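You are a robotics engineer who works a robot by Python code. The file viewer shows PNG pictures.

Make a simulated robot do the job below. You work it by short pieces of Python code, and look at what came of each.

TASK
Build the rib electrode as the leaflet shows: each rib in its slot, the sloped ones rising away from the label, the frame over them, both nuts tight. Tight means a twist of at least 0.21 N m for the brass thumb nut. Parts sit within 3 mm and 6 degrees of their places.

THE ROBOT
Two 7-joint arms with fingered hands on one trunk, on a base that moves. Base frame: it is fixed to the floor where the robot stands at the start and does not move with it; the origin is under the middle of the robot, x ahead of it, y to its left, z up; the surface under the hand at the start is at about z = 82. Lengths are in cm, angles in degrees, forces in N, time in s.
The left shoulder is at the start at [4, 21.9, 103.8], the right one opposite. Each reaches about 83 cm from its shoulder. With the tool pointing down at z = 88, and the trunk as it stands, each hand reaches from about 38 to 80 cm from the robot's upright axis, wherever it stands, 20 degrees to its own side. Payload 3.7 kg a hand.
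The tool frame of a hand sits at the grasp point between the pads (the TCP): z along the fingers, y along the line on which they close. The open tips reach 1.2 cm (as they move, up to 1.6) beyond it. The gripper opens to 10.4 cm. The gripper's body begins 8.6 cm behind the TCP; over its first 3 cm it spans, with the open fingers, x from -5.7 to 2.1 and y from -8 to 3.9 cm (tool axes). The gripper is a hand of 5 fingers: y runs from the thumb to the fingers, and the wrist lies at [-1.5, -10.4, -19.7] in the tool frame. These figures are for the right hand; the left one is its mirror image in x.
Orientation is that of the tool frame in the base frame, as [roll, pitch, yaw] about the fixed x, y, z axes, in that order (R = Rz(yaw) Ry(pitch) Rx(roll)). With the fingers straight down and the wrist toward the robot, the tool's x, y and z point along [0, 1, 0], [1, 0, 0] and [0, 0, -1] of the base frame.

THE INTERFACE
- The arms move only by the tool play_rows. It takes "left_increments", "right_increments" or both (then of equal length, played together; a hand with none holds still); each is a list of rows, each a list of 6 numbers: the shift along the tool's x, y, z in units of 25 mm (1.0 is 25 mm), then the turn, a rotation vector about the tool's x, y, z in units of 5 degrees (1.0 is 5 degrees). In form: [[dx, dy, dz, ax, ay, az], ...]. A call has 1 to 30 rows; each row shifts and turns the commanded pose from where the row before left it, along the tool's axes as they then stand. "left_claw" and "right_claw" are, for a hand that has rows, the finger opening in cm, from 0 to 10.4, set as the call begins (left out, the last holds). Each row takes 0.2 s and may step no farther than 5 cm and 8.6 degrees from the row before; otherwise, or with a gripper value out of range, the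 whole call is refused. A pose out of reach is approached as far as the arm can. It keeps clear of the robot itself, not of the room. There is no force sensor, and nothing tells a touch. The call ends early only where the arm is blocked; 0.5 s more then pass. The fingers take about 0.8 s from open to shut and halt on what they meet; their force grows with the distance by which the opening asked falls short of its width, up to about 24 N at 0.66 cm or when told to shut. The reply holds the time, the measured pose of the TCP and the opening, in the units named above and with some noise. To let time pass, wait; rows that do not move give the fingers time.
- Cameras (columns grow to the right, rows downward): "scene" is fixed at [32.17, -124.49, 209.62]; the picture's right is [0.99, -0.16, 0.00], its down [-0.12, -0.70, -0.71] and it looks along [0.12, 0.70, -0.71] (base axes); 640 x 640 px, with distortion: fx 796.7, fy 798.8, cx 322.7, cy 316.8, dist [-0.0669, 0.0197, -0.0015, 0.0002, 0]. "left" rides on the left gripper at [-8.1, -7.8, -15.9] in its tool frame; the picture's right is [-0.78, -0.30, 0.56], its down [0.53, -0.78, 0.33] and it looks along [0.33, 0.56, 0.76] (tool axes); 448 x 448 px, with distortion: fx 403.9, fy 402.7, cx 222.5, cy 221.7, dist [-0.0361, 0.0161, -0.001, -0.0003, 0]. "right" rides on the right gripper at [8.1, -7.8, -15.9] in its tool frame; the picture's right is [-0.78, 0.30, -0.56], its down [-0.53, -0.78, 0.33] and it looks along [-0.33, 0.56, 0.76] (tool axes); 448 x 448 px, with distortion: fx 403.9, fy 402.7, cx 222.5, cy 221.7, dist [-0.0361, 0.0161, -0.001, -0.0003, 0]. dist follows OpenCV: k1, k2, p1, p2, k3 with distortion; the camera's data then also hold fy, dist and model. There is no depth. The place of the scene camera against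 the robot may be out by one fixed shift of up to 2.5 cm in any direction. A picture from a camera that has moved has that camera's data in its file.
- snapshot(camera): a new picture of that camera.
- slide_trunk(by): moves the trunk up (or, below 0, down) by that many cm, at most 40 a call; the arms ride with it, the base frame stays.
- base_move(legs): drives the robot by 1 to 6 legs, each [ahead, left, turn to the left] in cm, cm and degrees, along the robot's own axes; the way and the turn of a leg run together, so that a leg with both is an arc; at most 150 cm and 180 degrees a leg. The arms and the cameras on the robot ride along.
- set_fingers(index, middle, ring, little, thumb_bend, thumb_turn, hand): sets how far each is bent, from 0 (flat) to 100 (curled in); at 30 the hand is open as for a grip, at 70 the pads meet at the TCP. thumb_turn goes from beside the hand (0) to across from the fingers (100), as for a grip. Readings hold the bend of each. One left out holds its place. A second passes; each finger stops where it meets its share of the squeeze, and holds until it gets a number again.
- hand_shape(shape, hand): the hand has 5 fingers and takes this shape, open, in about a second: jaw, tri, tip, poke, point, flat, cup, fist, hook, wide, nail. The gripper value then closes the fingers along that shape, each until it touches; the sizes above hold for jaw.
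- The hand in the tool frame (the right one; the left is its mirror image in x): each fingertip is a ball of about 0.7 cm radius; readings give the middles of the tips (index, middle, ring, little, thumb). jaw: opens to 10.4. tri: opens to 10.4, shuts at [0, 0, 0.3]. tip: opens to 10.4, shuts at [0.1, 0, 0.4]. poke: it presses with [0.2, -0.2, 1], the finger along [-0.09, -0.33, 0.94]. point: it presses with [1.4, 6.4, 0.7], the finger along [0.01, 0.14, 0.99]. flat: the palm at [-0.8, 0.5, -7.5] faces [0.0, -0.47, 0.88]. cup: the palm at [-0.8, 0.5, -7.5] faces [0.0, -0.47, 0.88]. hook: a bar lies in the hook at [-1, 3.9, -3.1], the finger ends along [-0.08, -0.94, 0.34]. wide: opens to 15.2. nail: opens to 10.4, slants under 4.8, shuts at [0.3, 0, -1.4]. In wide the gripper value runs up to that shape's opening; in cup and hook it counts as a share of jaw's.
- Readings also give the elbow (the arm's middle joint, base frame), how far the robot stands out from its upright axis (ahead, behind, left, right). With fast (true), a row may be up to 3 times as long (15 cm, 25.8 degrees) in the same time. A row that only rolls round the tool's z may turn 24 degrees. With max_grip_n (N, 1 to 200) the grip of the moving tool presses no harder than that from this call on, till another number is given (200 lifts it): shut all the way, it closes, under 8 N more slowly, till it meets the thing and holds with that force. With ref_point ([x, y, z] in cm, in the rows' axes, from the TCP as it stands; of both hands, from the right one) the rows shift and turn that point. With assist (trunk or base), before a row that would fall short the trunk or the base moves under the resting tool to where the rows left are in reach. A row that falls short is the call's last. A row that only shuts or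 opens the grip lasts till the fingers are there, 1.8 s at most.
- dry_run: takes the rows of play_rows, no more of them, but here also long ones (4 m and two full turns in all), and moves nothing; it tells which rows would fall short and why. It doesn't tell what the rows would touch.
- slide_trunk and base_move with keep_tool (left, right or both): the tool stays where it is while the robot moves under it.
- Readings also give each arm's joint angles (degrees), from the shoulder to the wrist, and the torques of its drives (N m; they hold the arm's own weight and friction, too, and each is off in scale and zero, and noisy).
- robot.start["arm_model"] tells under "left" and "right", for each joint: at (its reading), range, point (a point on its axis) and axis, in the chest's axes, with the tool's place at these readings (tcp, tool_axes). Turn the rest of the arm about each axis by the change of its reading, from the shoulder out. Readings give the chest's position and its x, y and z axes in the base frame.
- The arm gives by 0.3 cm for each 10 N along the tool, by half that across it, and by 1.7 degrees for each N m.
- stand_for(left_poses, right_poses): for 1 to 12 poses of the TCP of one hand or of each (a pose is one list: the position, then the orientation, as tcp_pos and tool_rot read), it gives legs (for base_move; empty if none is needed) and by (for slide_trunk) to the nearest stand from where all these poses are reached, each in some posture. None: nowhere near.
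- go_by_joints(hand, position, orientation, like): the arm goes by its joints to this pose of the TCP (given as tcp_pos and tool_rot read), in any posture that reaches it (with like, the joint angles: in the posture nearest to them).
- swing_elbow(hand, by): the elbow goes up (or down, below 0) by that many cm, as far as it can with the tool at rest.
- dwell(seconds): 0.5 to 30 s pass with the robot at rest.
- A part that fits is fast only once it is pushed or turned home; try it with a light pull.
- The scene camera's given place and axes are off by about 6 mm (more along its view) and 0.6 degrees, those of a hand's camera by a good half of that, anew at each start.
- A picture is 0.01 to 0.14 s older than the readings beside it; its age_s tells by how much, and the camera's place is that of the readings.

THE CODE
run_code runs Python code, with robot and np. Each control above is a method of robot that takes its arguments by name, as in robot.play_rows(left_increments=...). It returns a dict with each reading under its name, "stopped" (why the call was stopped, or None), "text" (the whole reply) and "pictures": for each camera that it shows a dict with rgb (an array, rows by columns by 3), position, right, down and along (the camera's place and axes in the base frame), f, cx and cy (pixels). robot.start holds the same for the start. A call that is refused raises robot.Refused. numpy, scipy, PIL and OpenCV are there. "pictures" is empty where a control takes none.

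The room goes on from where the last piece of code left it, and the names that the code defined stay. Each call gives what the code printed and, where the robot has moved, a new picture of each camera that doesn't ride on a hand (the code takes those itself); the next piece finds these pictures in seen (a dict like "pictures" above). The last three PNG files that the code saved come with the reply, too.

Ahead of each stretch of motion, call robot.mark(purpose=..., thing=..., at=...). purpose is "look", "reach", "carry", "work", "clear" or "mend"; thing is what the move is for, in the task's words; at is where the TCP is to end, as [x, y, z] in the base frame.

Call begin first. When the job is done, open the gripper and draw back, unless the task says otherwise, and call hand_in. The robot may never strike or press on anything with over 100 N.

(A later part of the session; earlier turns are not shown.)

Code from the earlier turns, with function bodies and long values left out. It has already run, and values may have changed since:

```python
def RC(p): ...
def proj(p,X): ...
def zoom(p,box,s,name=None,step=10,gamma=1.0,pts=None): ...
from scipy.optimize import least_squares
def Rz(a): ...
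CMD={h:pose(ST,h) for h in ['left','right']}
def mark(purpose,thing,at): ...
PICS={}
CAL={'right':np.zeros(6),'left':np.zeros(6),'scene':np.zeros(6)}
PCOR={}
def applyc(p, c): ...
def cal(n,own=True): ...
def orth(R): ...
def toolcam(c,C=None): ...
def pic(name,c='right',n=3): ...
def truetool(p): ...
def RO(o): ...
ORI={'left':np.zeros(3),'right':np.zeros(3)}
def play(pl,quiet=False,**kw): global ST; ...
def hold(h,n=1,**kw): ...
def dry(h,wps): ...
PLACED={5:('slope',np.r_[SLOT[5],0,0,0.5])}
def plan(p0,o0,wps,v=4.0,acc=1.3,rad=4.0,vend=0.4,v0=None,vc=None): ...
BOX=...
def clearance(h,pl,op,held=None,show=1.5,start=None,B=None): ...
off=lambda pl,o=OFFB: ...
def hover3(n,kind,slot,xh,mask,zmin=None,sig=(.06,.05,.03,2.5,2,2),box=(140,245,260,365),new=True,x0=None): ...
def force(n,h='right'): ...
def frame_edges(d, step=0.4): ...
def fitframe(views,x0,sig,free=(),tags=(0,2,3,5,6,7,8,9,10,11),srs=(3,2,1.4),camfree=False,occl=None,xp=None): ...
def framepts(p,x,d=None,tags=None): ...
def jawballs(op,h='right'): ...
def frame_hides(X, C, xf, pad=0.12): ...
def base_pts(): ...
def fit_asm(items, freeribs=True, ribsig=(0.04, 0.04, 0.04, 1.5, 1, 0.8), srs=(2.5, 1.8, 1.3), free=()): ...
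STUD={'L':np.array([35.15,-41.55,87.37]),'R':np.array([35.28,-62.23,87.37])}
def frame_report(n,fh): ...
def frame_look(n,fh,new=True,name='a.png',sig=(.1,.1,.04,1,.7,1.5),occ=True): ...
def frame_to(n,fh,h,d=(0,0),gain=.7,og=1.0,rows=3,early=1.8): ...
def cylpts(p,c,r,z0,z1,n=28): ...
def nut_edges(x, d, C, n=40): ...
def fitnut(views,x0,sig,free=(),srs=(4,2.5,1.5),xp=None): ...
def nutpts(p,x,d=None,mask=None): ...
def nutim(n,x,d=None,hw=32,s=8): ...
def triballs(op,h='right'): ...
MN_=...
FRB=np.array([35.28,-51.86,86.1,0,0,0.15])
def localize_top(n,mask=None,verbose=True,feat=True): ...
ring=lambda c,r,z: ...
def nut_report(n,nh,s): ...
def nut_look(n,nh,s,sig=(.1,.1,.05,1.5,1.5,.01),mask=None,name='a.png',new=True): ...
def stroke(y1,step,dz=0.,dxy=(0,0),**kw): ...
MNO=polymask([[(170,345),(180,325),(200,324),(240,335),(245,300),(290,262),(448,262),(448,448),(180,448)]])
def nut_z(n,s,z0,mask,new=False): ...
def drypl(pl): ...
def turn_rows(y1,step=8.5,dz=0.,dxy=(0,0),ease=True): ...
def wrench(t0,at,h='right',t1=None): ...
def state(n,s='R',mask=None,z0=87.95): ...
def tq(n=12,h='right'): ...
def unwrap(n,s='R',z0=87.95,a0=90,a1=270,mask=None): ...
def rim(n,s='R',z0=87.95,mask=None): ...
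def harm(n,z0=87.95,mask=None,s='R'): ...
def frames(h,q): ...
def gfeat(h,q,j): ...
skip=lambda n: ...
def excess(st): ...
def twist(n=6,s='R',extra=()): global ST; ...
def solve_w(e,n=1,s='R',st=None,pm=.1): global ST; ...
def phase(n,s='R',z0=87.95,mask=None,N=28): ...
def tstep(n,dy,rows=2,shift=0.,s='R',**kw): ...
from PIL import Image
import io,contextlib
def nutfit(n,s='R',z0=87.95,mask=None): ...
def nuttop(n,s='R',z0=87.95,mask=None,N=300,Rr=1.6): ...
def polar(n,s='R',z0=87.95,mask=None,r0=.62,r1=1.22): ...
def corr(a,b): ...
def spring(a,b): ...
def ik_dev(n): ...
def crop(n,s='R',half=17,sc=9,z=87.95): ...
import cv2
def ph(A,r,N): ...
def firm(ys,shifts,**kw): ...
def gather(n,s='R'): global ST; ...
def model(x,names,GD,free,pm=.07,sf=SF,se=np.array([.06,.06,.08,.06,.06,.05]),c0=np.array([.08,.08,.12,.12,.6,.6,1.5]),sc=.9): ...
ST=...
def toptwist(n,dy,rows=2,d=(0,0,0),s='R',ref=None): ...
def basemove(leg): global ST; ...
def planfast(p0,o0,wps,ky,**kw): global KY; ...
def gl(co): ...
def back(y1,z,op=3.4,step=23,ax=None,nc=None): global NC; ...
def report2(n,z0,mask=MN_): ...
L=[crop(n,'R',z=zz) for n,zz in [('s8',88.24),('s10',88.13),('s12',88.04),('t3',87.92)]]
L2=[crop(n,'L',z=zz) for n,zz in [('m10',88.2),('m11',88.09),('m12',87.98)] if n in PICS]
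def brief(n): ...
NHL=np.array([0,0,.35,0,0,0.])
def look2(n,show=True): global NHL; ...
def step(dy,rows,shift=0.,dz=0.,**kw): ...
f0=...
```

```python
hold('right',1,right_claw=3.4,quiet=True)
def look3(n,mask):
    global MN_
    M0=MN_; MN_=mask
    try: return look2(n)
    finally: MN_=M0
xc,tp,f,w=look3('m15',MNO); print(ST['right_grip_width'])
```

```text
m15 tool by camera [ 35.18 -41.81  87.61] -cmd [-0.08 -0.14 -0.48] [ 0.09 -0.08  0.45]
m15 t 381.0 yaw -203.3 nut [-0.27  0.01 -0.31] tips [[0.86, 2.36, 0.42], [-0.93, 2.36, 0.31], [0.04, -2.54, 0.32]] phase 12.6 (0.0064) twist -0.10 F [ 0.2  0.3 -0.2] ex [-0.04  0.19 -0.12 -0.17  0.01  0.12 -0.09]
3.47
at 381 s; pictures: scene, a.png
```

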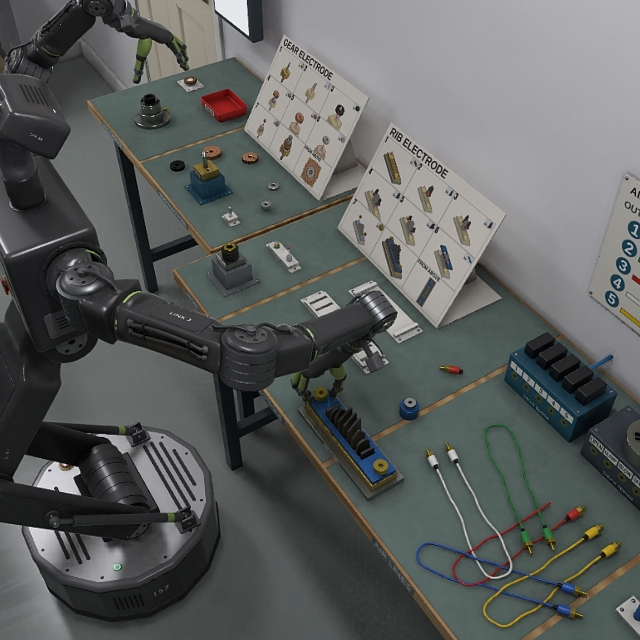

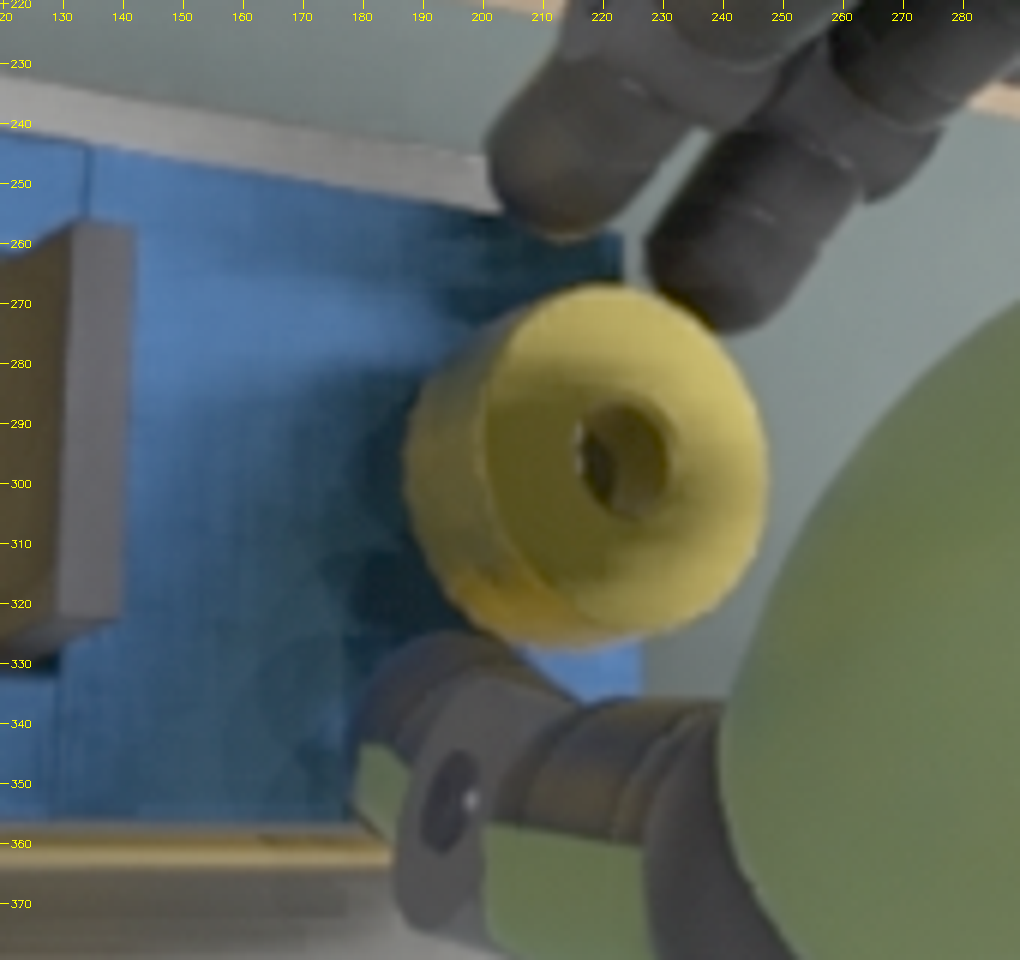

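```python
mark('work','left thumb nut',CMD['right'][0])
y0=ORI['right'][0]; q=CMD['right'][0]+Rz(y0)@[.03,-.3,0]; NC=np.array([-.02,-.03,0])
play({'right':[(q,ORI['right'])]*4},quiet=True,right_claw=0,max_grip_n=200)
REC=[look2('k0')]
for i in range(1,4):
    xc=REC[-1][0]; sh=float(np.clip((xc[0]+.05)*.6-.08,-.2,0))
    step(-10,1,shift=sh); print('shift %.2f'%sh); REC.append(look2('k%d'%i))
    if REC[-1][1][2,0]-REC[-1][0][0]>.35 or abs(REC[-1][0][0])>.4: break
```

```text
k0 tool by camera [ 35.18 -41.45  87.7 ] -cmd [-0.17 -0.08 -0.39] [ 0.09 -0.07  0.37]
k0 t 382.4 yaw -203.3 nut [ 0.06 -0.02 -0.33] tips [[0.86, 1.51, 0.45], [-0.91, 1.51, 0.25], [0.07, -1.99, 0.35]] phase 13.3 (0.0087) twist -0.03 F [-0.4  1.2 -0.8] ex [ 0.04  0.23  0.09  0.42  0.25  0.19 -0.02]
shift -0.01
k1 tool by camera [ 35.26 -41.59  87.53] -cmd [-0.1  -0.23 -0.56] [-0.01 -0.02  0.77]
k1 t 383.1 yaw -213.3 nut [-0.06 -0.02 -0.33] tips [[0.84, 1.54, 0.41], [-0.91, 1.46, 0.35], [-0.29, -1.92, 0.28]] phase 0.2 (0.0074) twist 0.00 F [-0.4  1.4  1.3] ex [-0.67 -0.34 -0.65 -0.47  0.25  0.03 -0.04]
shift -0.08
k2 tool by camera [ 35.13 -41.63  87.61] -cmd [-0.29 -0.33 -0.48] [-0.02 -0.32  0.57]
k2 t 383.8 yaw -223.3 nut [-0.05 -0.03 -0.26] tips [[0.89, 1.36, 0.34], [-0.96, 1.44, 0.31], [-0.54, -1.97, 0.21]] phase 11.8 (0.0067) twist 0.23 F [-2.2  2.6 -0.8] ex [ 0.03 -1.04  0.41  0.1   0.89 -0.09  0.12]
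shift -0.08
k3 tool by camera [ 35.23 -41.51  87.47] -cmd [-0.25 -0.27 -0.62] [-0.05 -0.07  0.8 ]
k3 t 384.5 yaw -233.3 nut [ 0.14 -0.11 -0.48] tips [[0.86, 1.55, 0.48], [-0.96, 1.44, 0.31], [-0.26, -1.85, 0.27]] phase 12.6 (0.0069) twist 0.22 F [-1.9  1.7 -2.9] ex [ 1.43 -1.32  0.86  0.21  0.82 -0.08  0.17]
at 385 s; pictures: scene, a.png
```

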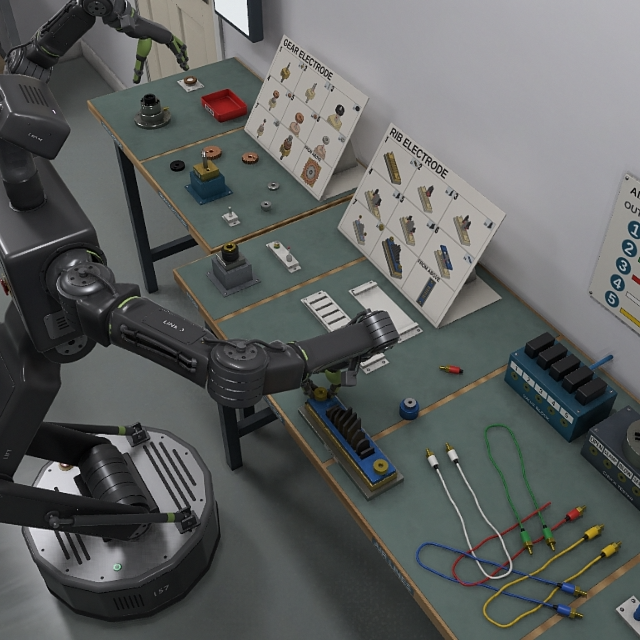

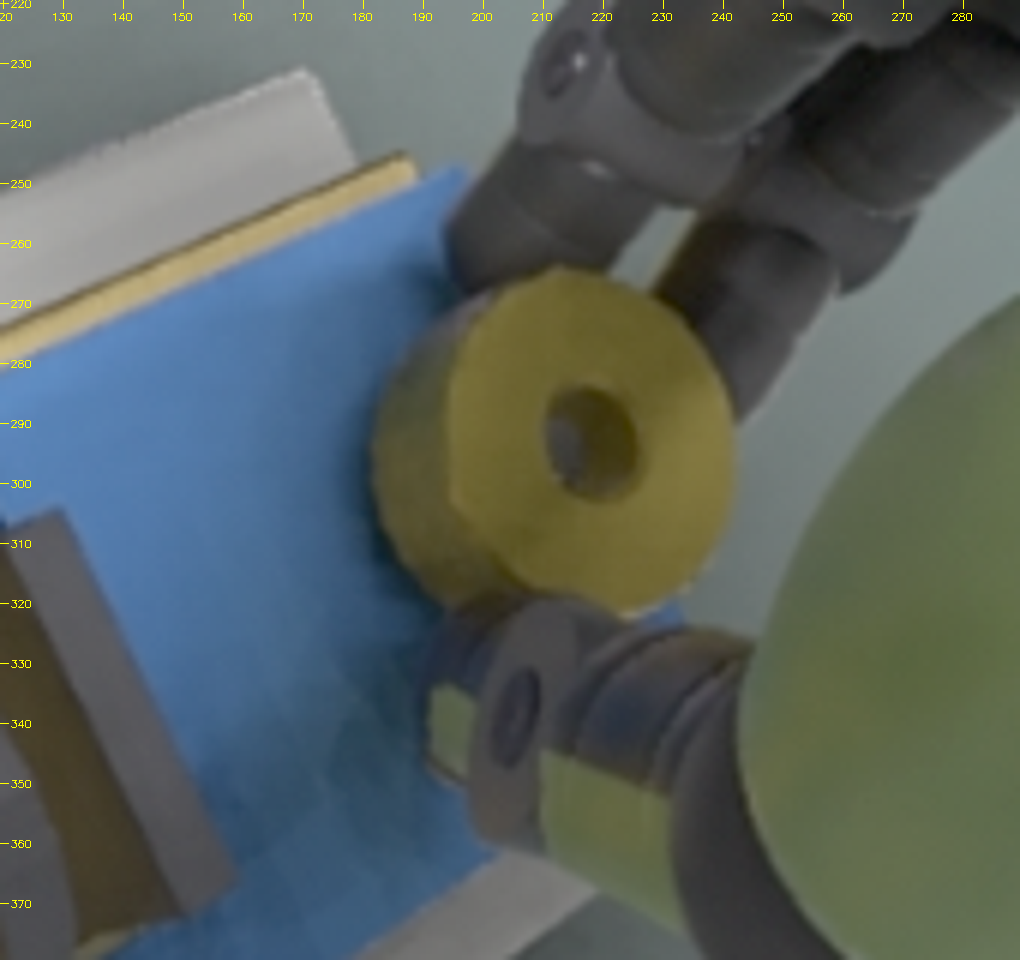

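```python
for i in range(4,8):
    xc=REC[-1][0]; sh=float(np.clip((xc[0]+.1)*-.0-.03,-.2,0))
    step(-6.7,1,shift=sh); REC.append(look2('k%d'%i))
    if REC[-1][1][2,0]-REC[-1][0][0]>.3 or abs(REC[-1][0][0])>.4: break
L=[]
for n in [k_ for k_ in ['k0','k1','k2','k3','k4','k5','k6','k7'] if k_ in PICS]:
    im=cv2.resize(PICS[n]['rgb'][240:365,175:265],None,fx=3,fy=3,interpolation=cv2.INTER_CUBIC); L.append((255*(im/255.)**.6).astype(np.uint8))
L+=[L[0]*0]*(8-len(L)); Image.fromarray(np.vstack([np.hstack(L[:4]),np.hstack(L[4:])])).save('b.png')
```

```text
k4 tool by camera [ 35.25 -41.54  87.58] -cmd [-0.26 -0.32 -0.51] [0.3  0.11 0.66]
k4 t 385.1 yaw -240.0 nut [ 0.11 -0.03 -0.32] tips [[0.86, 1.55, 0.48], [-0.96, 1.44, 0.31], [-0.22, -1.95, 0.27]] phase 4.2 (0.0075) twist 0.31 F [-2.6  3.4 -0.5] ex [ 0.65 -0.77  0.33  0.56  1.08 -0.37  0.15]
k5 tool by camera [ 35.32 -41.54  87.54] -cmd [-0.21 -0.34 -0.55] [-0.02  0.06  0.82]
k5 t 385.7 yaw -246.7 nut [ 0.2  -0.06 -0.37] tips [[0.94, 1.64, 0.33], [-0.96, 1.44, 0.31], [-0.01, -1.85, 0.14]] phase 8.0 (0.0068) twist 0.21 F [-2.  2. -2.] ex [ 1.32 -0.79  0.78  0.48  0.8  -0.29  0.12]
k6 tool by camera [ 35.25 -41.51  87.62] -cmd [-0.31 -0.32 -0.47] [0.03 0.21 0.73]
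k6 t 386.4 yaw -253.4 nut [ 0.13 -0.02 -0.31] tips [[0.82, 1.49, 0.35], [-1.01, 1.33, 0.3], [-0.02, -1.87, 0.26]] phase 0.6 (0.0056) twist 0.30 F [-0.7  3.6  1.2] ex [-0.15 -0.59 -0.5   0.62  0.79 -0.2   0.22]
k7 tool by camera [ 35.33 -41.55  87.63] -cmd [-0.26 -0.37 -0.46] [ 0.3  -0.09  0.68]
k7 t 387.0 yaw -260.1 nut [ 0.13 -0.01 -0.33] tips [[0.91, 1.55, 0.44], [-1.01, 1.33, 0.3], [-0.02, -1.87, 0.26]] phase 7.5 (0.0070) twist 0.34 F [-0.9  2.8  0.8] ex [-0.02 -1.72  0.05  0.17  0.61 -0.29  0.28]
at 387 s; pictures: scene, a.png, b.png
```

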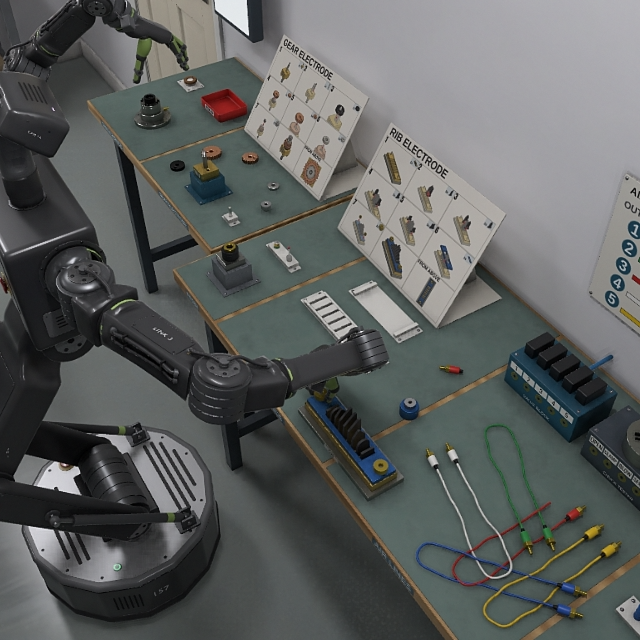

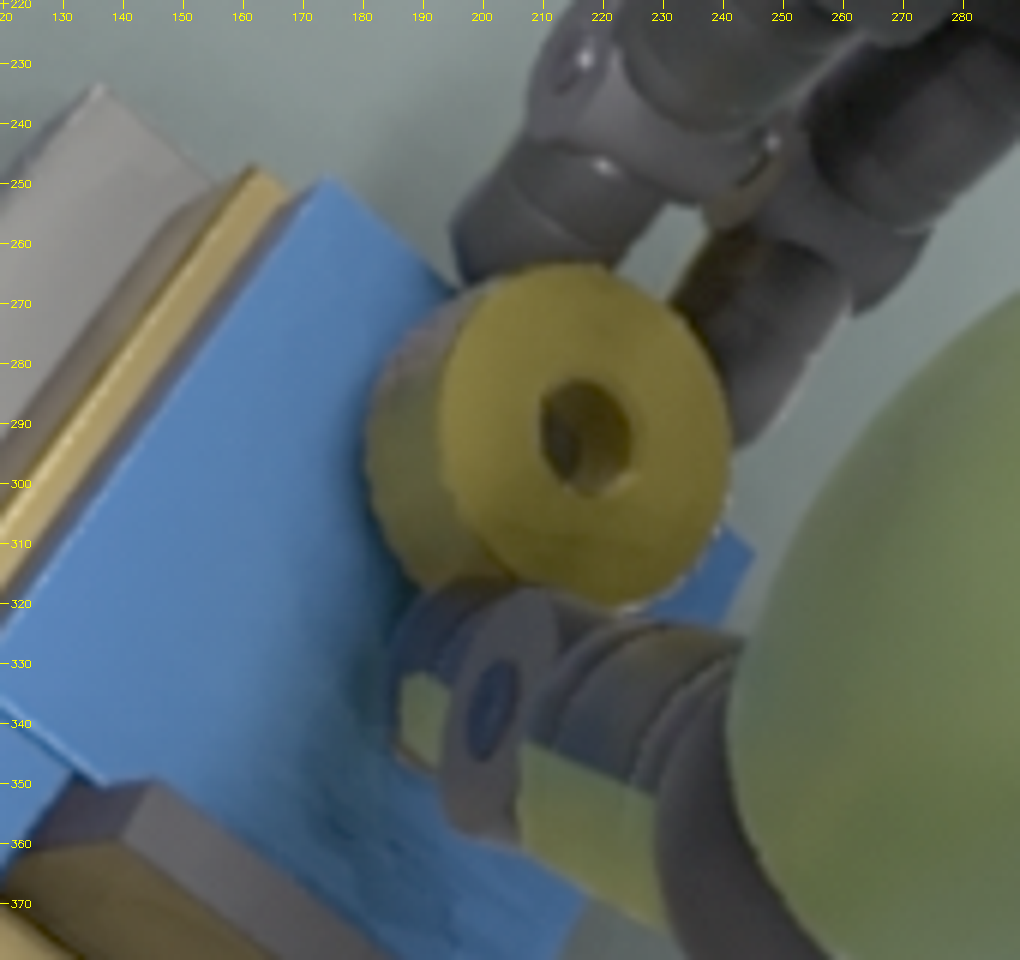

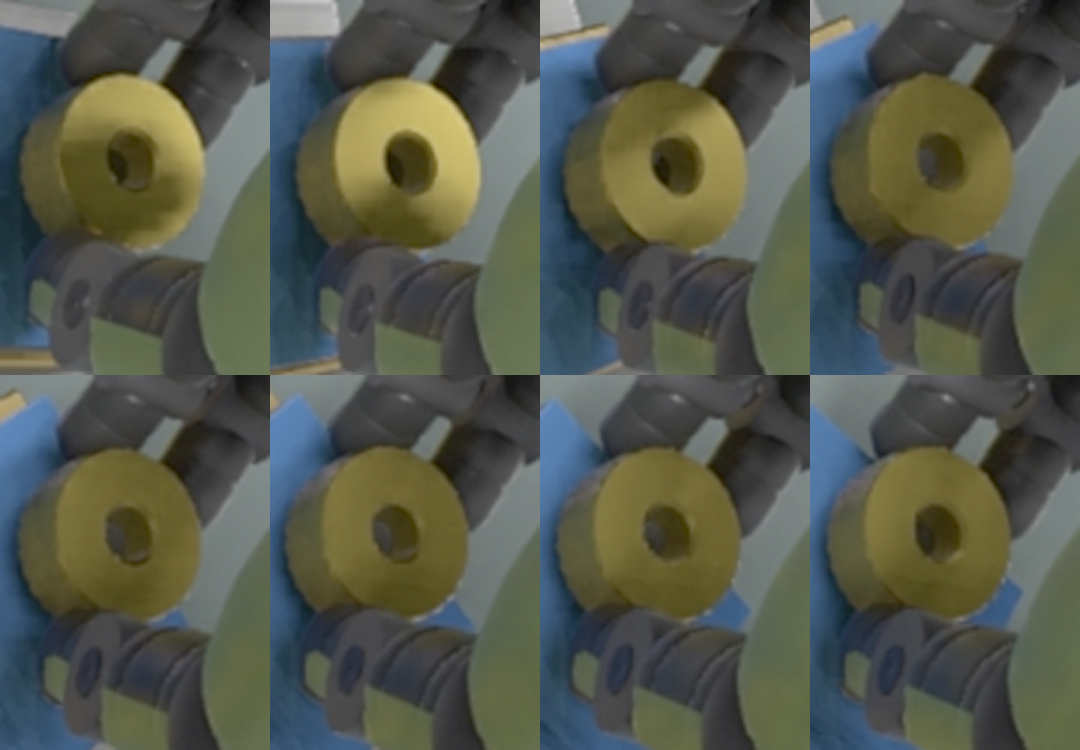

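```python
for i in range(8,11):
    step(-6.7,1,shift=-.01); REC.append(look2('k%d'%i))
    if REC[-1][1][2,0]-REC[-1][0][0]>.3 or abs(REC[-1][0][0])>.4: break
    if -REC[-1][3][5]-REC[-2][3][5]>.8: break
print([round(-r_[3][5],2) for r_ in REC])
```

```text
k8 tool by camera [ 35.49 -41.55  87.5 ] -cmd [-0.12 -0.37 -0.58] [-0.15 -0.19  0.75]
k8 t 387.7 yaw -266.8 nut [ 0.16 -0.06 -0.36] tips [[0.98, 1.51, 0.45], [-0.9, 1.3, 0.24], [-0.02, -1.84, 0.31]] phase 3.1 (0.0068) twist 0.32 F [1.  4.3 0.8] ex [-0.23 -0.62 -0.71  1.09  0.89  0.08  0.31]
k9 tool by camera [ 35.56 -41.6   87.65] -cmd [-0.06 -0.42 -0.44] [-0.05 -0.17  0.64]
k9 t 388.3 yaw -273.5 nut [ 0.13 -0.03 -0.22] tips [[1.04, 1.53, 0.47], [-0.79, 1.42, 0.39], [-0.32, -1.88, 0.14]] phase 4.6 (0.0070) twist 0.25 F [ 0.2  4.3 -1.1] ex [ 0.98 -1.7   0.2   0.95  1.04 -0.07  0.27]
k10 tool by camera [ 35.78 -41.54  87.66] -cmd [ 0.15 -0.36 -0.43] [ 0.06 -0.58  0.58]
k10 t 389.0 yaw -280.2 nut [ 0.53 -0.14 -0.28] tips [[0.76, 1.57, 0.4], [-0.92, 1.02, 0.17], [-0.09, -1.95, 0.31]] phase 4.3 (0.0073) twist 0.27 F [ 6.7  4.6 -0.1] ex [-1.76 -0.56 -1.4   2.16  1.18  1.22  0.54]
[np.float64(-0.03), np.float64(0.0), np.float64(0.23), np.float64(0.22), np.float64(0.31), np.float64(0.21), np.float64(0.3), np.float64(0.34), np.float64(0.32), np.float64(0.25), np.float64(0.27)]
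at 389 s; pictures: scene, a.png
```

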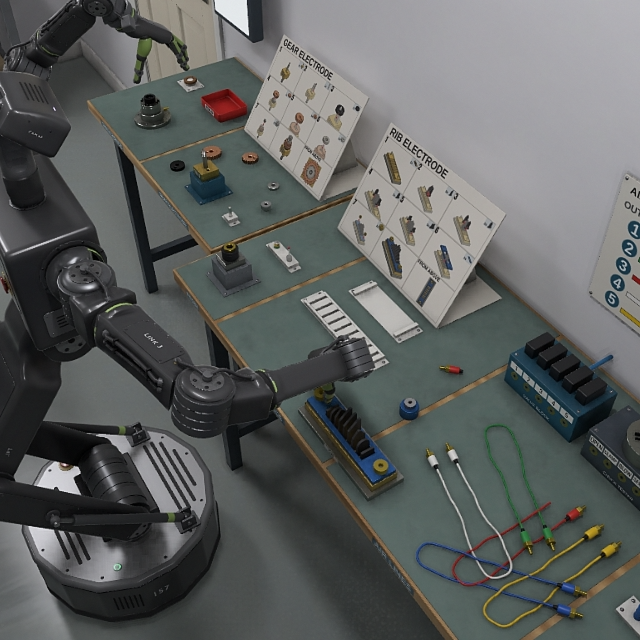

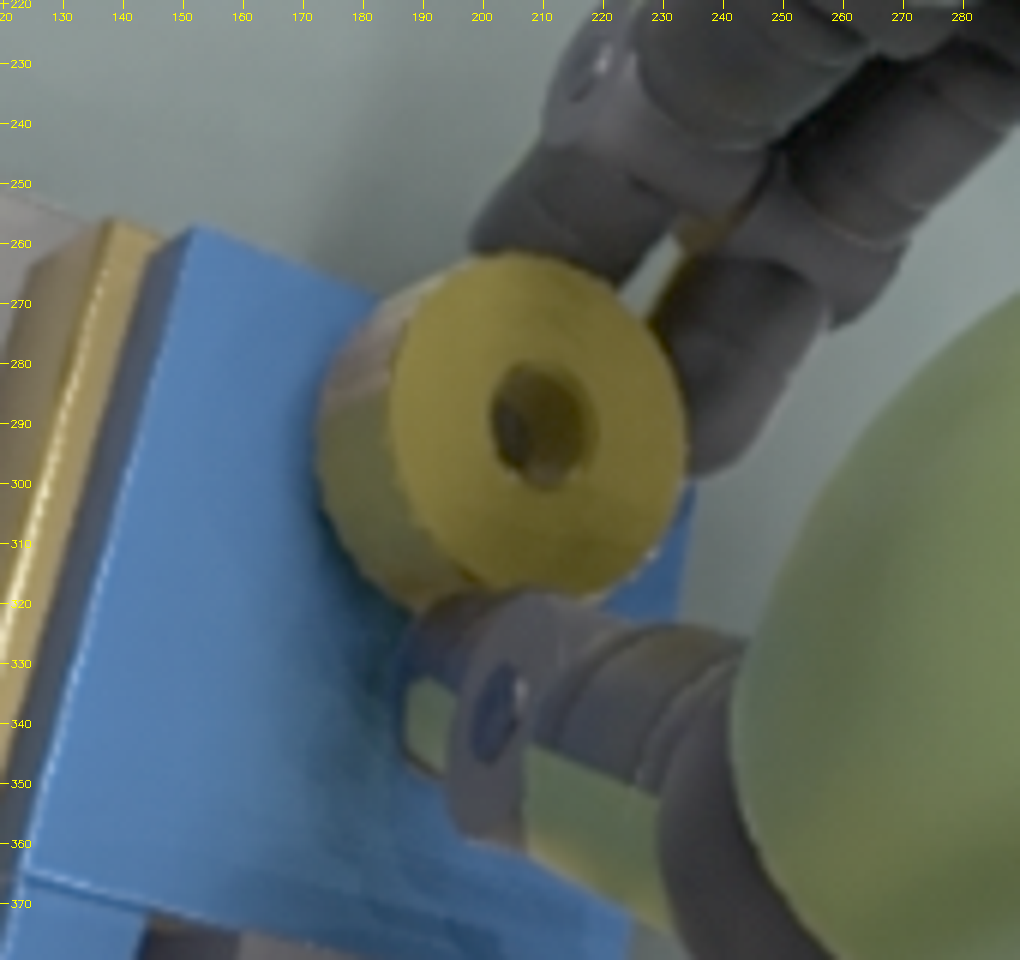

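```python
BOX['nutL']=((33.8,36.5),(-42.8,-40.1),(86,87.95))
hold('right',1,right_claw=3.8,quiet=True); xc,tp,f,w=look3('k11',MNO); PH2=f
p0=CMD['right'][0].copy(); o0=ORI['right'].copy(); up=np.array([35.45,-41.6,94.5])
mark('clear','left thumb nut',up)
pl=planfast(p0,o0,[(p0+[0,0,3],o0),(up,(-203,0,0))],.12,v=2.4,acc=1.,rad=1.5)
P_=np.array([np.r_[p0,o0]]+[np.r_[p,o] for p,o in pl]); print(np.diff(P_,axis=0)[:,[2,3]].round(1).tolist())
B_=dict(BOX); BOX.pop('nutL'); clearance('right',off(pl,np.array([-.25,.05,-.45])),3.8,show=1.2,B=triballs(3.8),start=(p0+[-.25,.05,-.45],o0)); BOX.update(B_)
play({'right':pl},fast=True)
mark('reach','right thumb nut',up-[0,20.7,0])
basemove([0,-20.7,0])
pic('j0',n=3); t,R=localize_top('j0'); print(CMD['right'][0].round(2),ORI['right'])
zoom(cal('j0'),(0,100,330,448),3,'a.png',gamma=.7,pts=np.vstack([framepts(cal('j0'),FRB,tags=(0,1,8,9)),nutpts(cal('j0'),np.r_[STUD['R'][:2],87.93,0,0,0])]))
```

```text
k11 tool by camera [ 35.41 -41.45  87.65] -cmd [-0.22 -0.28 -0.44] [ 0.06 -0.19  0.34]
k11 t 390.3 yaw -280.2 nut [ 0.13 -0.31 -0.28] tips [[0.86, 2.64, 0.46], [-0.98, 2.6, 0.43], [-0.02, -2.78, 0.28]] phase 4.1 (0.0075) twist 0.00 F [ 0.3  0.  -0.8] ex [0.43 0.3  0.19 0.65 0.03 0.05 0.03]
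[[0.7, 0.0], [1.5, 0.7], [1.4, 12.1], [0.7, 16.6], [0.7, 16.6], [0.7, 15.9], [0.5, 10.6], [0.2, 4.5]]
8 rows; hand/clamp 0.62 (row -1.2, part [0.0, -2.6, 0.3]); hand/studL 1.16 (row -1.2, part [0.0, -2.6, 0.3]); hand/slot1 0.94 (row -1.2, part [0.0, -2.9, -0.3])
right t 392.3 cmd [ 35.45 -41.6   94.5 ] yaw -203.0 err [-0.23 -0.14 -0.33] [ 0.1 -0.5  0.5] grip 3.96 q [92, 63, -98, 76, -65, 113, 39]
stopped None chest moved [  0.07 -20.06  -0.19] turned -0.07
j0 tool by camera [ 35.53 -62.09  94.01] -cmd [ 0.07 -0.38 -0.49] [ 0.12 -0.45  0.37]
j0 3 tool [ 35.54 -62.09  94.01] -cmd [ 0.07 -0.38 -0.49] [ 0.12 -0.45  0.37]
[ 35.47 -61.71  94.5 ] [-203.0744805    0.           0.       ]
at 394 s; pictures: scene, a.png
```

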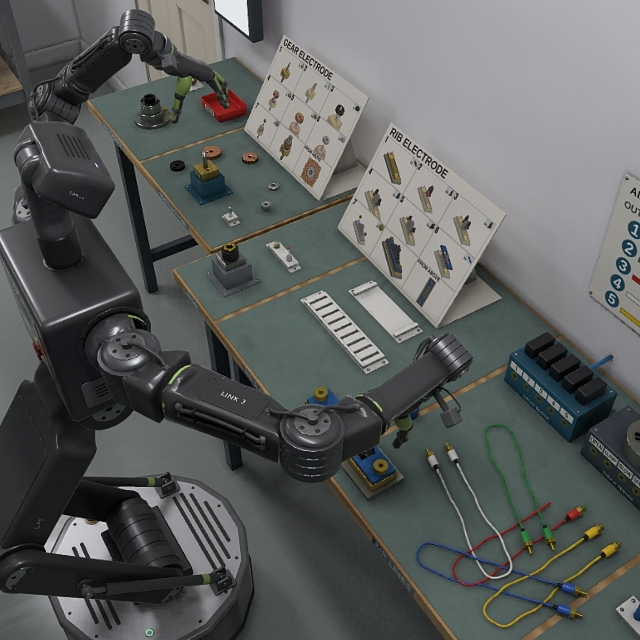

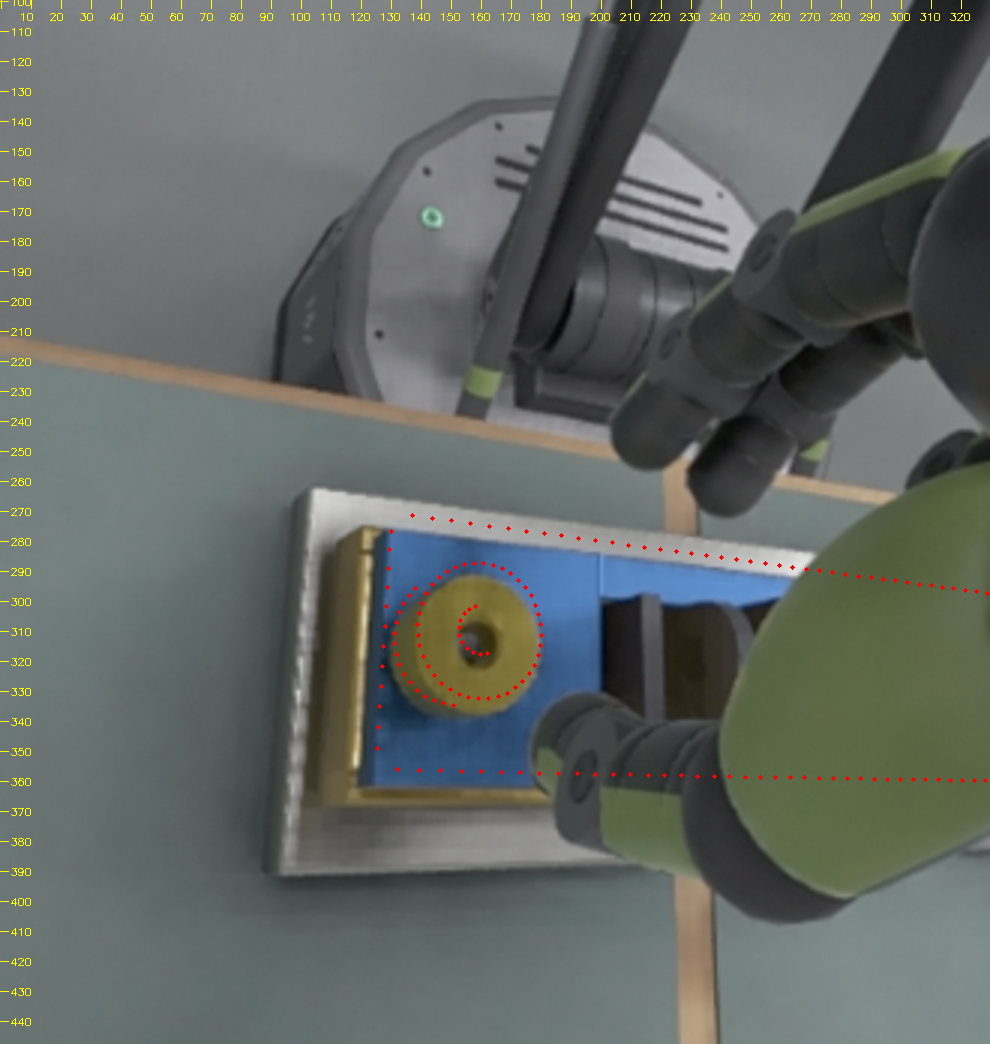

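```python
def anchor(n,s,z0=87.93):
    PCOR[n]=np.zeros(6)
    with contextlib.redirect_stdout(io.StringIO()): x,_=fitnut([(cal(n),MNO)],[STUD[s][0],STUD[s][1],z0,0,0,0],np.array([.6,.6,.01,.3,.3,.01]),srs=(9,6,4,2.5,1.5))
    X=np.array([[0,0,0],[1.3,0,0],[0,1.3,0],[-1.3,0,0],[0,-1.3,0]])+np.r_[STUD[s][:2],z0]; U_=proj(cal(n),X+np.r_[x[:2]-STUD[s][:2],0])
    PCOR[n]=least_squares(lambda c:np.r_[(proj(applyc(PICS[n],CAL['right']+c),X)-U_).ravel()/.3,c/np.array(SGA)],np.zeros(6)).x
    return localize_top(n,feat=False)
SGA=[.3,.3,.3,.3,.3,.3]
t,R=anchor('j0','R'); print(PCOR['j0'].round(2))
zoom(cal('j0'),(70,240,290,420),4.5,'a.png',gamma=.7,pts=np.vstack([framepts(cal('j0'),FRB,tags=(0,1,8,9)),nutpts(cal('j0'),np.r_[STUD['R'][:2],87.93,0,0,0])]))
```

```text
j0 8 tool [ 35.24 -62.05  94.03] -cmd [-0.23 -0.34 -0.47] [ 0.13 -0.35  0.41]
[ 0.03 -0.23  0.11  0.1   0.02  0.02]
at 394 s; pictures: a.png
```

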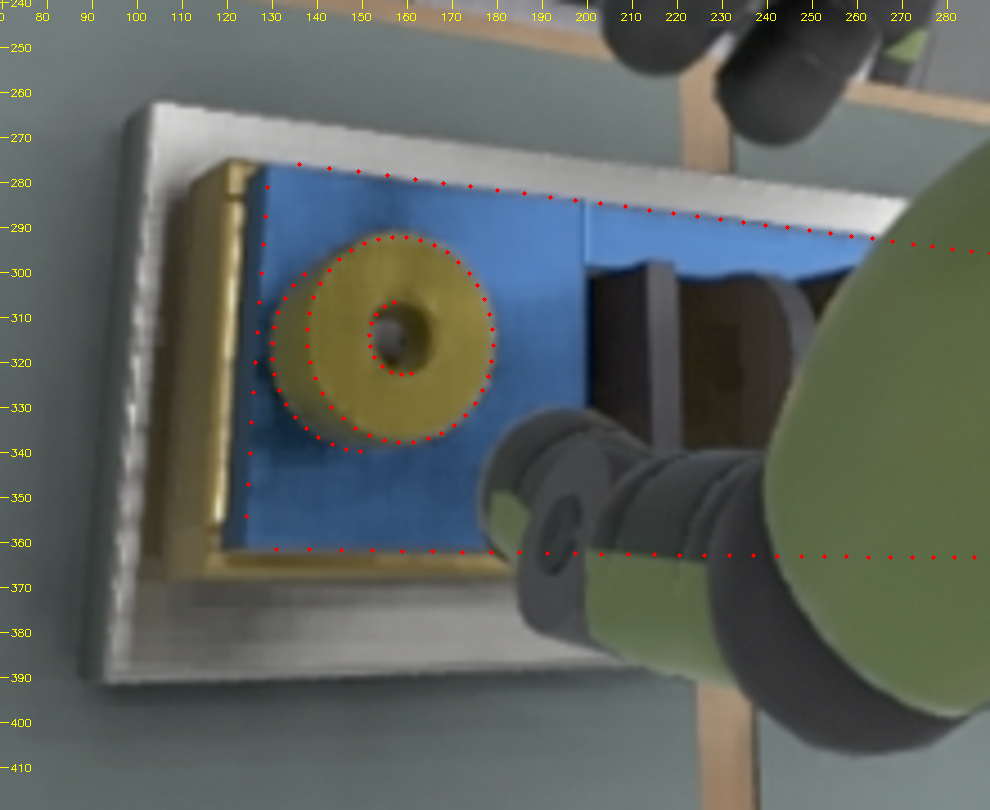

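```python
DO=t-CMD['right'][0]; tgt=np.array([35.36,-62.13,87.62]); q=tgt-DO; o0=ORI['right'].copy()
pl=plan(CMD['right'][0],o0,[(q+[0,0,2.5],o0),(q,o0)],v=2,acc=.9,rad=1.5)
B_=dict(BOX); BOX.pop('nutR'); clearance('right',off(pl,DO),3.6,show=1.2,B=triballs(3.6),start=(t,o0)); BOX.update(B_)
mark('reach','right thumb nut',q)
play({'right':pl},right_claw=3.5)
C0=PCOR['j0'].copy(); ODO=truetool(cal('j0'))[0]-truetool(cal('j0',own=False))[0]; print('odometry offset',ODO.round(2))
def look4(n,mask=None,s='R',show=True):
    mask=MN_ if mask is None else mask
    with contextlib.redirect_stdout(io.StringIO()):
        pic(n); p_=cal(n,own=False); PCOR[n]=np.r_[orth(RC(p_))@ODO,0,0,0]
        x,_=fitnut([(cal(n),mask)],[STUD[s][0],STUD[s][1],87.93,0,0,0],np.array([.3,.3,.01,.3,.3,.01]),srs=(4,3,2,1.4))
        PCOR[n]=PCOR[n]+np.r_[orth(RC(p_))@np.r_[STUD[s][:2]-x[:2],0],0,0,0]
        t,R=localize_top(n,feat=False)
        x,_=fitnut([(cal(n),mask)],[STUD[s][0],STUD[s][1],87.93,0,0,0],np.array([.15,.15,.01,.3,.3,.01]),srs=(3,2,1.4))
        S_=STUD[s].copy(); STUD[s]=S_-ODO; w=solve_w(excess(ST),s=s,pm=.04); STUD[s]=S_
    xc=(x[:3]-t)@R; tp=np.array(ST['right_fingertips'])[[0,1,4]]; a_,r_=rim(n,s,87.93,mask)[1]; c_=ph(a_,r_,27); f=np.degrees(np.angle(c_))%360/27
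    print(n,'t',ST['time'],'yaw %.1f'%ORI['right'][0],'nut',xc.round(2),'tips',tp.tolist(),'phase %.1f (%.4f)'%(f,abs(c_)),'twist %.2f'%-w[5],'F',(w[:3]@CMD['right'][1]).round(1),'ex',excess(ST).round(2))
    if show: zoom(cal(n),(120,220,290,380),6,'a.png',gamma=.6,pts=nutpts(cal(n),x))
    return xc,tp,f,w
r0=look4('j1',MNO)
```

```text
5 rows; hand/clamp 0.52 (row 5.8, part [0.8, 2.6, 0.4])
right t 395.8 cmd [ 35.59 -61.79  88.09] yaw -203.1 err [-0.23 -0.07 -0.47] [-0.1 -0.4  0.3] grip 3.49 q [85, 62, -98, 73, -68, 107, 36]
odometry offset [-0.29  0.04  0.02]
j1 t 395.8 yaw -203.1 nut [ 0.22  0.06 -0.43] tips [[0.93, 2.43, 0.36], [-1.01, 2.4, 0.34], [-0.01, -2.5, 0.28]] phase 2.4 (0.0070) twist 0.04 F [0.2 0.4 0.7] ex [-0.13  0.08 -0.47 -0.29  0.02  0.01  0.03]
at 396 s; pictures: scene, a.png
```

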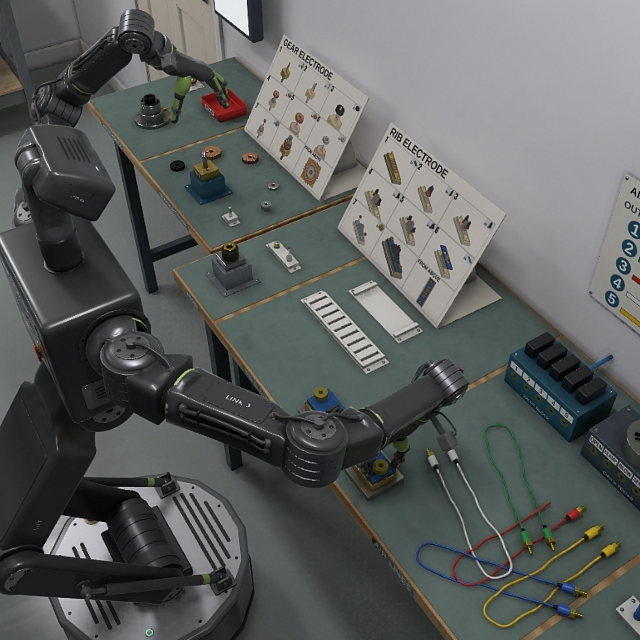

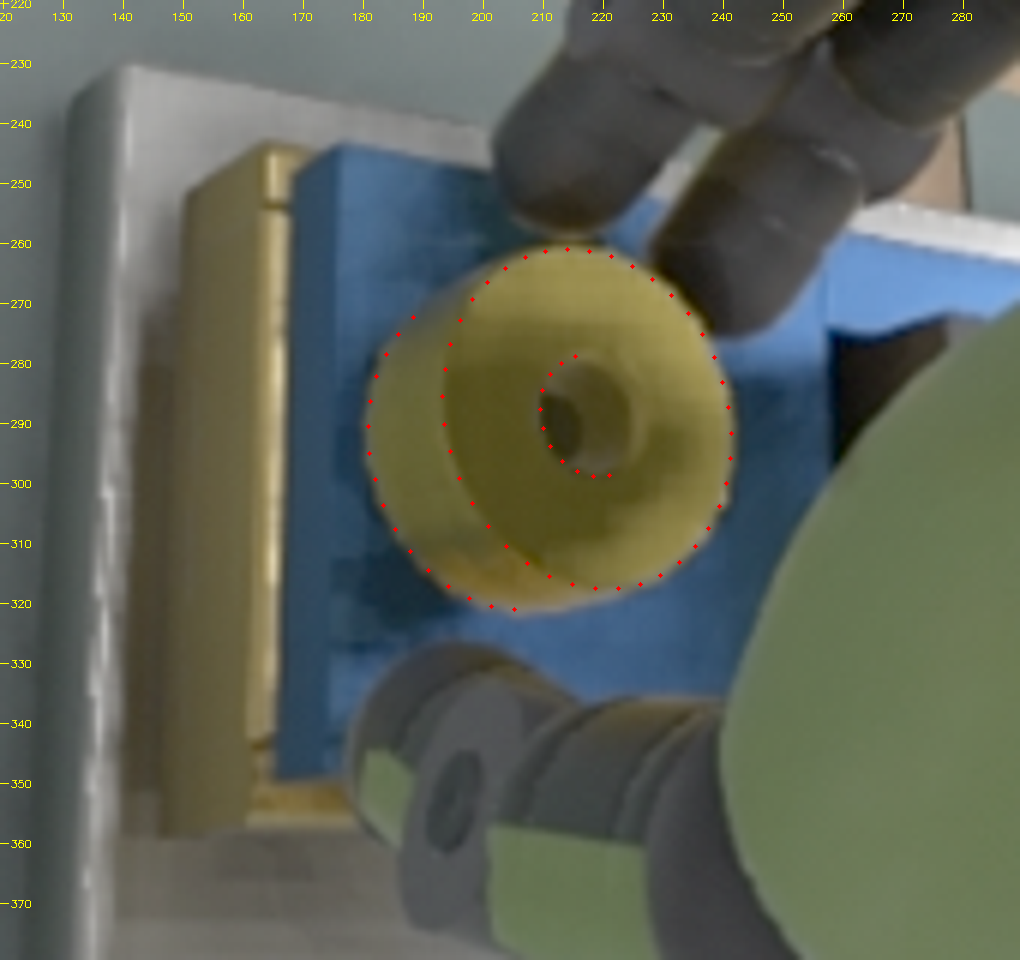

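```python
mark('work','right thumb nut',CMD['right'][0])
y0=ORI['right'][0]; q=CMD['right'][0]+Rz(y0)@[.04,.19,0]+[0,0,.07]; NC=np.array([-.02,-.03,0])
play({'right':[(q,ORI['right'])]*4},quiet=True,right_claw=0,max_grip_n=200)
RJ=[look4('j2')]
def step2(dy,sx=0.,sy=0.):
    y0=ORI['right'][0]; pl=turn_rows(y0+dy,abs(dy)+1e-6,dxy=(Rz(y0+dy)@[sy,sx,0])[:2],ease=False); play({'right':pl},fast=True,quiet=True)
for i,dy in enumerate([-10,-9,-6.5,-6.5,-6.5]):
    xc,tp,f,w=RJ[-1]; F=w[:3]@CMD['right'][1]
    sx=float(np.clip((xc[0]+.0)*.5-.03,-.12,.08)) if i else -.01; sy=float(np.clip(-.015*F[1]-.02,-.08,.05))
    step2(dy,sx,sy); RJ.append(look4('j%d'%(i+3)))
    if RJ[-1][1][2,0]-RJ[-1][0][0]>.3 or abs(RJ[-1][0][0])>.4: break
```

```text
j2 t 397.6 yaw -203.1 nut [ 0.03  0.12 -0.28] tips [[0.76, 1.63, 0.4], [-0.96, 1.59, 0.27], [0.02, -1.86, 0.31]] phase 4.8 (0.0063) twist 0.03 F [-1.   3.1 -1.4] ex [ 0.18 -0.01 -0.36  0.55  0.64  0.48  0.02]
j3 t 398.2 yaw -213.1 nut [-0.1   0.1  -0.26] tips [[0.9, 1.64, 0.42], [-0.91, 1.79, 0.29], [-0.37, -1.71, 0.16]] phase 3.9 (0.0077) twist 0.14 F [-1.6  1.6 -1.8] ex [ 0.37 -1.11  0.48 -0.3   0.64  0.11  0.08]
j4 t 398.9 yaw -222.1 nut [-0.13  0.12 -0.28] tips [[0.9, 1.64, 0.42], [-0.91, 1.79, 0.29], [-0.56, -1.7, 0.27]] phase 4.2 (0.0073) twist 0.26 F [-3.6  1.3 -4. ] ex [ 1.7  -1.48  1.65 -0.06  1.09 -0.25  0.09]
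j5 t 399.5 yaw -228.6 nut [-0.04  0.17 -0.17] tips [[0.94, 1.74, 0.41], [-0.91, 1.79, 0.29], [-0.18, -1.73, 0.12]] phase 3.8 (0.0064) twist 0.36 F [-2.5  1.  -3. ] ex [ 2.01 -0.61  0.85  0.39  0.81 -0.31  0.23]
j6 t 400.1 yaw -235.1 nut [ 0.36  0.02 -0.28] tips [[0.85, 1.76, 0.35], [-0.85, 1.35, 0.19], [-0.17, -1.73, 0.19]] phase 4.2 (0.0065) twist 0.24 F [ 1.7  1.  -3.2] ex [ 0.58  1.11  0.13 -0.35  0.32  0.51  0.29]
j7 t 400.8 yaw -241.6 nut [ 0.49  0.06 -0.21] tips [[0.85, 1.76, 0.35], [-0.87, 1.27, 0.26], [-0.17, -1.73, 0.19]] phase 5.0 (0.0061) twist 0.23 F [ 6.3 -1.2 -4.3] ex [ 0.12  3.08 -0.45 -0.58 -0.47  1.28  0.47]
at 401 s; pictures: scene, a.png
```

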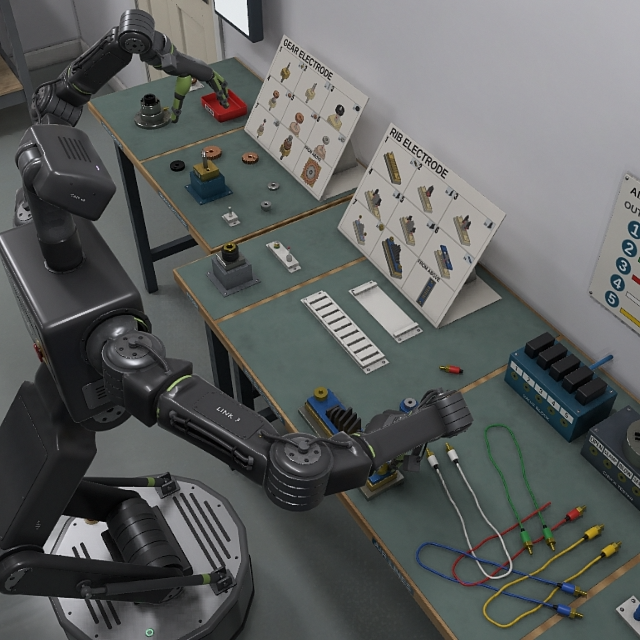

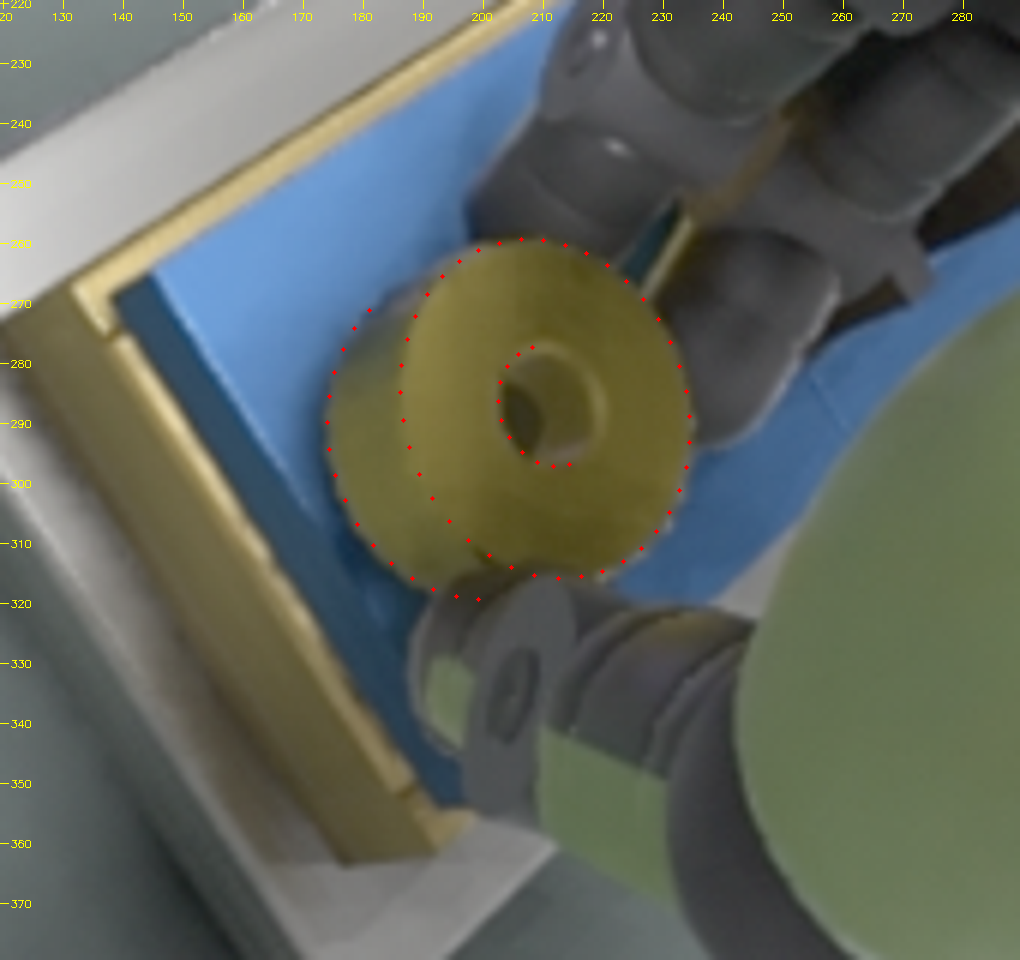

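```python
tc=toolcam('right'); base=cal('j7')
def camat(p,o):
    R=RO(o); q=dict(base); q['position']=np.asarray(p)+R@tc['position']
    for k_ in ('right','down','along'): q[k_]=R@tc[k_]
    return q
XA=np.array([[a,b,z] for a in (32.7,35.3,37.9) for b in np.linspace(-63.5,-40.2,9) for z in (86,89)])
res_=[]
for y in (-290,-270,-250,-230,-210,-190):
  for a in (26,30,34,38):
    for b in (-72,-66,-60,-54,-48):
      for z in (100,104,108):
        uv=proj(camat((a,b,z),(y,0,0)),XA); ok=(uv>12).all(1)&(uv<436).all(1)&~((uv[:,0]>165)&(uv[:,1]>130))
        res_.append((round(ok.mean(),2),-abs(y+241)-abs(b+62)-(a-26)*.5-(z-100)*.5,y,a,b,z))
print(sorted(res_,reverse=True)[:14])
```

```text
[(np.float64(1.0), -57.0, -290, 38, -60, 100), (np.float64(1.0), -59.0, -290, 38, -60, 104), (np.float64(1.0), -59.0, -290, 38, -66, 100), (np.float64(1.0), -59.0, -290, 34, -60, 108), (np.float64(1.0), -61.0, -290, 38, -66, 104), (np.float64(1.0), -61.0, -290, 34, -66, 108), (np.float64(1.0), -63.0, -290, 38, -66, 108), (np.float64(1.0), -67.0, -290, 34, -72, 108), (np.float64(1.0), -69.0, -290, 38, -72, 108), (np.float64(0.98), -61.0, -290, 38, -60, 108), (np.float64(0.98), -67.0, -290, 38, -72, 104), (np.float64(0.93), -57.0, -290, 34, -60, 104), (np.float64(0.93), -59.0, -290, 34, -66, 104), (np.float64(0.93), -65.0, -290, 34, -72, 104)]
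at 401 s; pictures: none, as the robot has not moved
```

```python
end=np.array([33.5,-64,108.]); mark('clear','right thumb nut',end)
p0=CMD['right'][0].copy(); o0=ORI['right'].copy()
pl=[(p0,o0)]+plan(p0,o0,[(p0+[0,0,6.5],o0)],v=2.4,acc=1.,vend=1.5)
play({'right':pl},right_claw=3.9); print('twist check, hand free:',end=' '); solve_w(excess(ST),pm=.04)
pl=plan(CMD['right'][0],ORI['right'],[(end,(-290,0,0))],v=4,acc=1.4); clearance('right',pl,10.4,show=2,B=triballs(10.4)); dry('right',pl)
play({'right':pl},right_claw=10.4)
pic('e0',n=8); p_=cal('e0',own=False); PCOR['e0']=np.r_[orth(RC(p_))@ODO,0,0,0]; localize_top('e0',feat=False)
pts=[framepts(cal('e0'),FRB,tags=(0,1,8,9))]+[nutpts(cal('e0'),np.r_[STUD[s][:2],87.92,0,0,0]) for s in 'LR']
uv=proj(cal('e0'),XA); bx=(int(max(0,uv[:,0].min()-35)),int(max(0,uv[:,1].min()-25)),int(min(448,uv[:,0].max()+35)),int(min(448,uv[:,1].max()+25)))
zoom(cal('e0'),bx,4,'a.png',gamma=.65,step=0); zoom(cal('e0'),bx,4,'b.png',gamma=.65,step=0,pts=np.vstack(pts))
print(PLACED.keys(),ST['right_grip_width'],ST['left_grip_width'])
```

```text
right t 403.0 cmd [ 35.72 -61.96  94.66] yaw -241.6 err [-0.29  0.05 -0.38] [-0.2 -0.5  0.1] grip 4.04 q [88, 72, -91, 77, -56, 101, 70]
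twist check, hand free: hand exerts [-0.9  0.4 -0.4] N [0.01 0.   0.02] Nm; twist -0.02 +- 0.06 resid [ 1.1  0.  -1.5 -1.6  0.4  0.  -0.3]
10 rows; 
every row is in reach
right t 405.3 cmd [ 33.5 -64.  108. ] yaw -290.0 err [-0.33 -0.1  -0.43] [-0.  -0.1  0.4] grip 10.24 q [102, 87, -80, 88, -56, 96, 120]
e0 tool by camera [ 33.2  -64.34 107.47] -cmd [-0.3  -0.34 -0.53] [-0.05 -0.25  0.39]
e0 721 tool [ 33.08 -64.24 107.58] -cmd [-0.42 -0.24 -0.42] [ 0.03 -0.33  0.32]
dict_keys([5, 6, 4, 7, 3, 2, 8, 9, 1]) 10.24 10.39
at 405 s; pictures: scene, a.png, b.png
```

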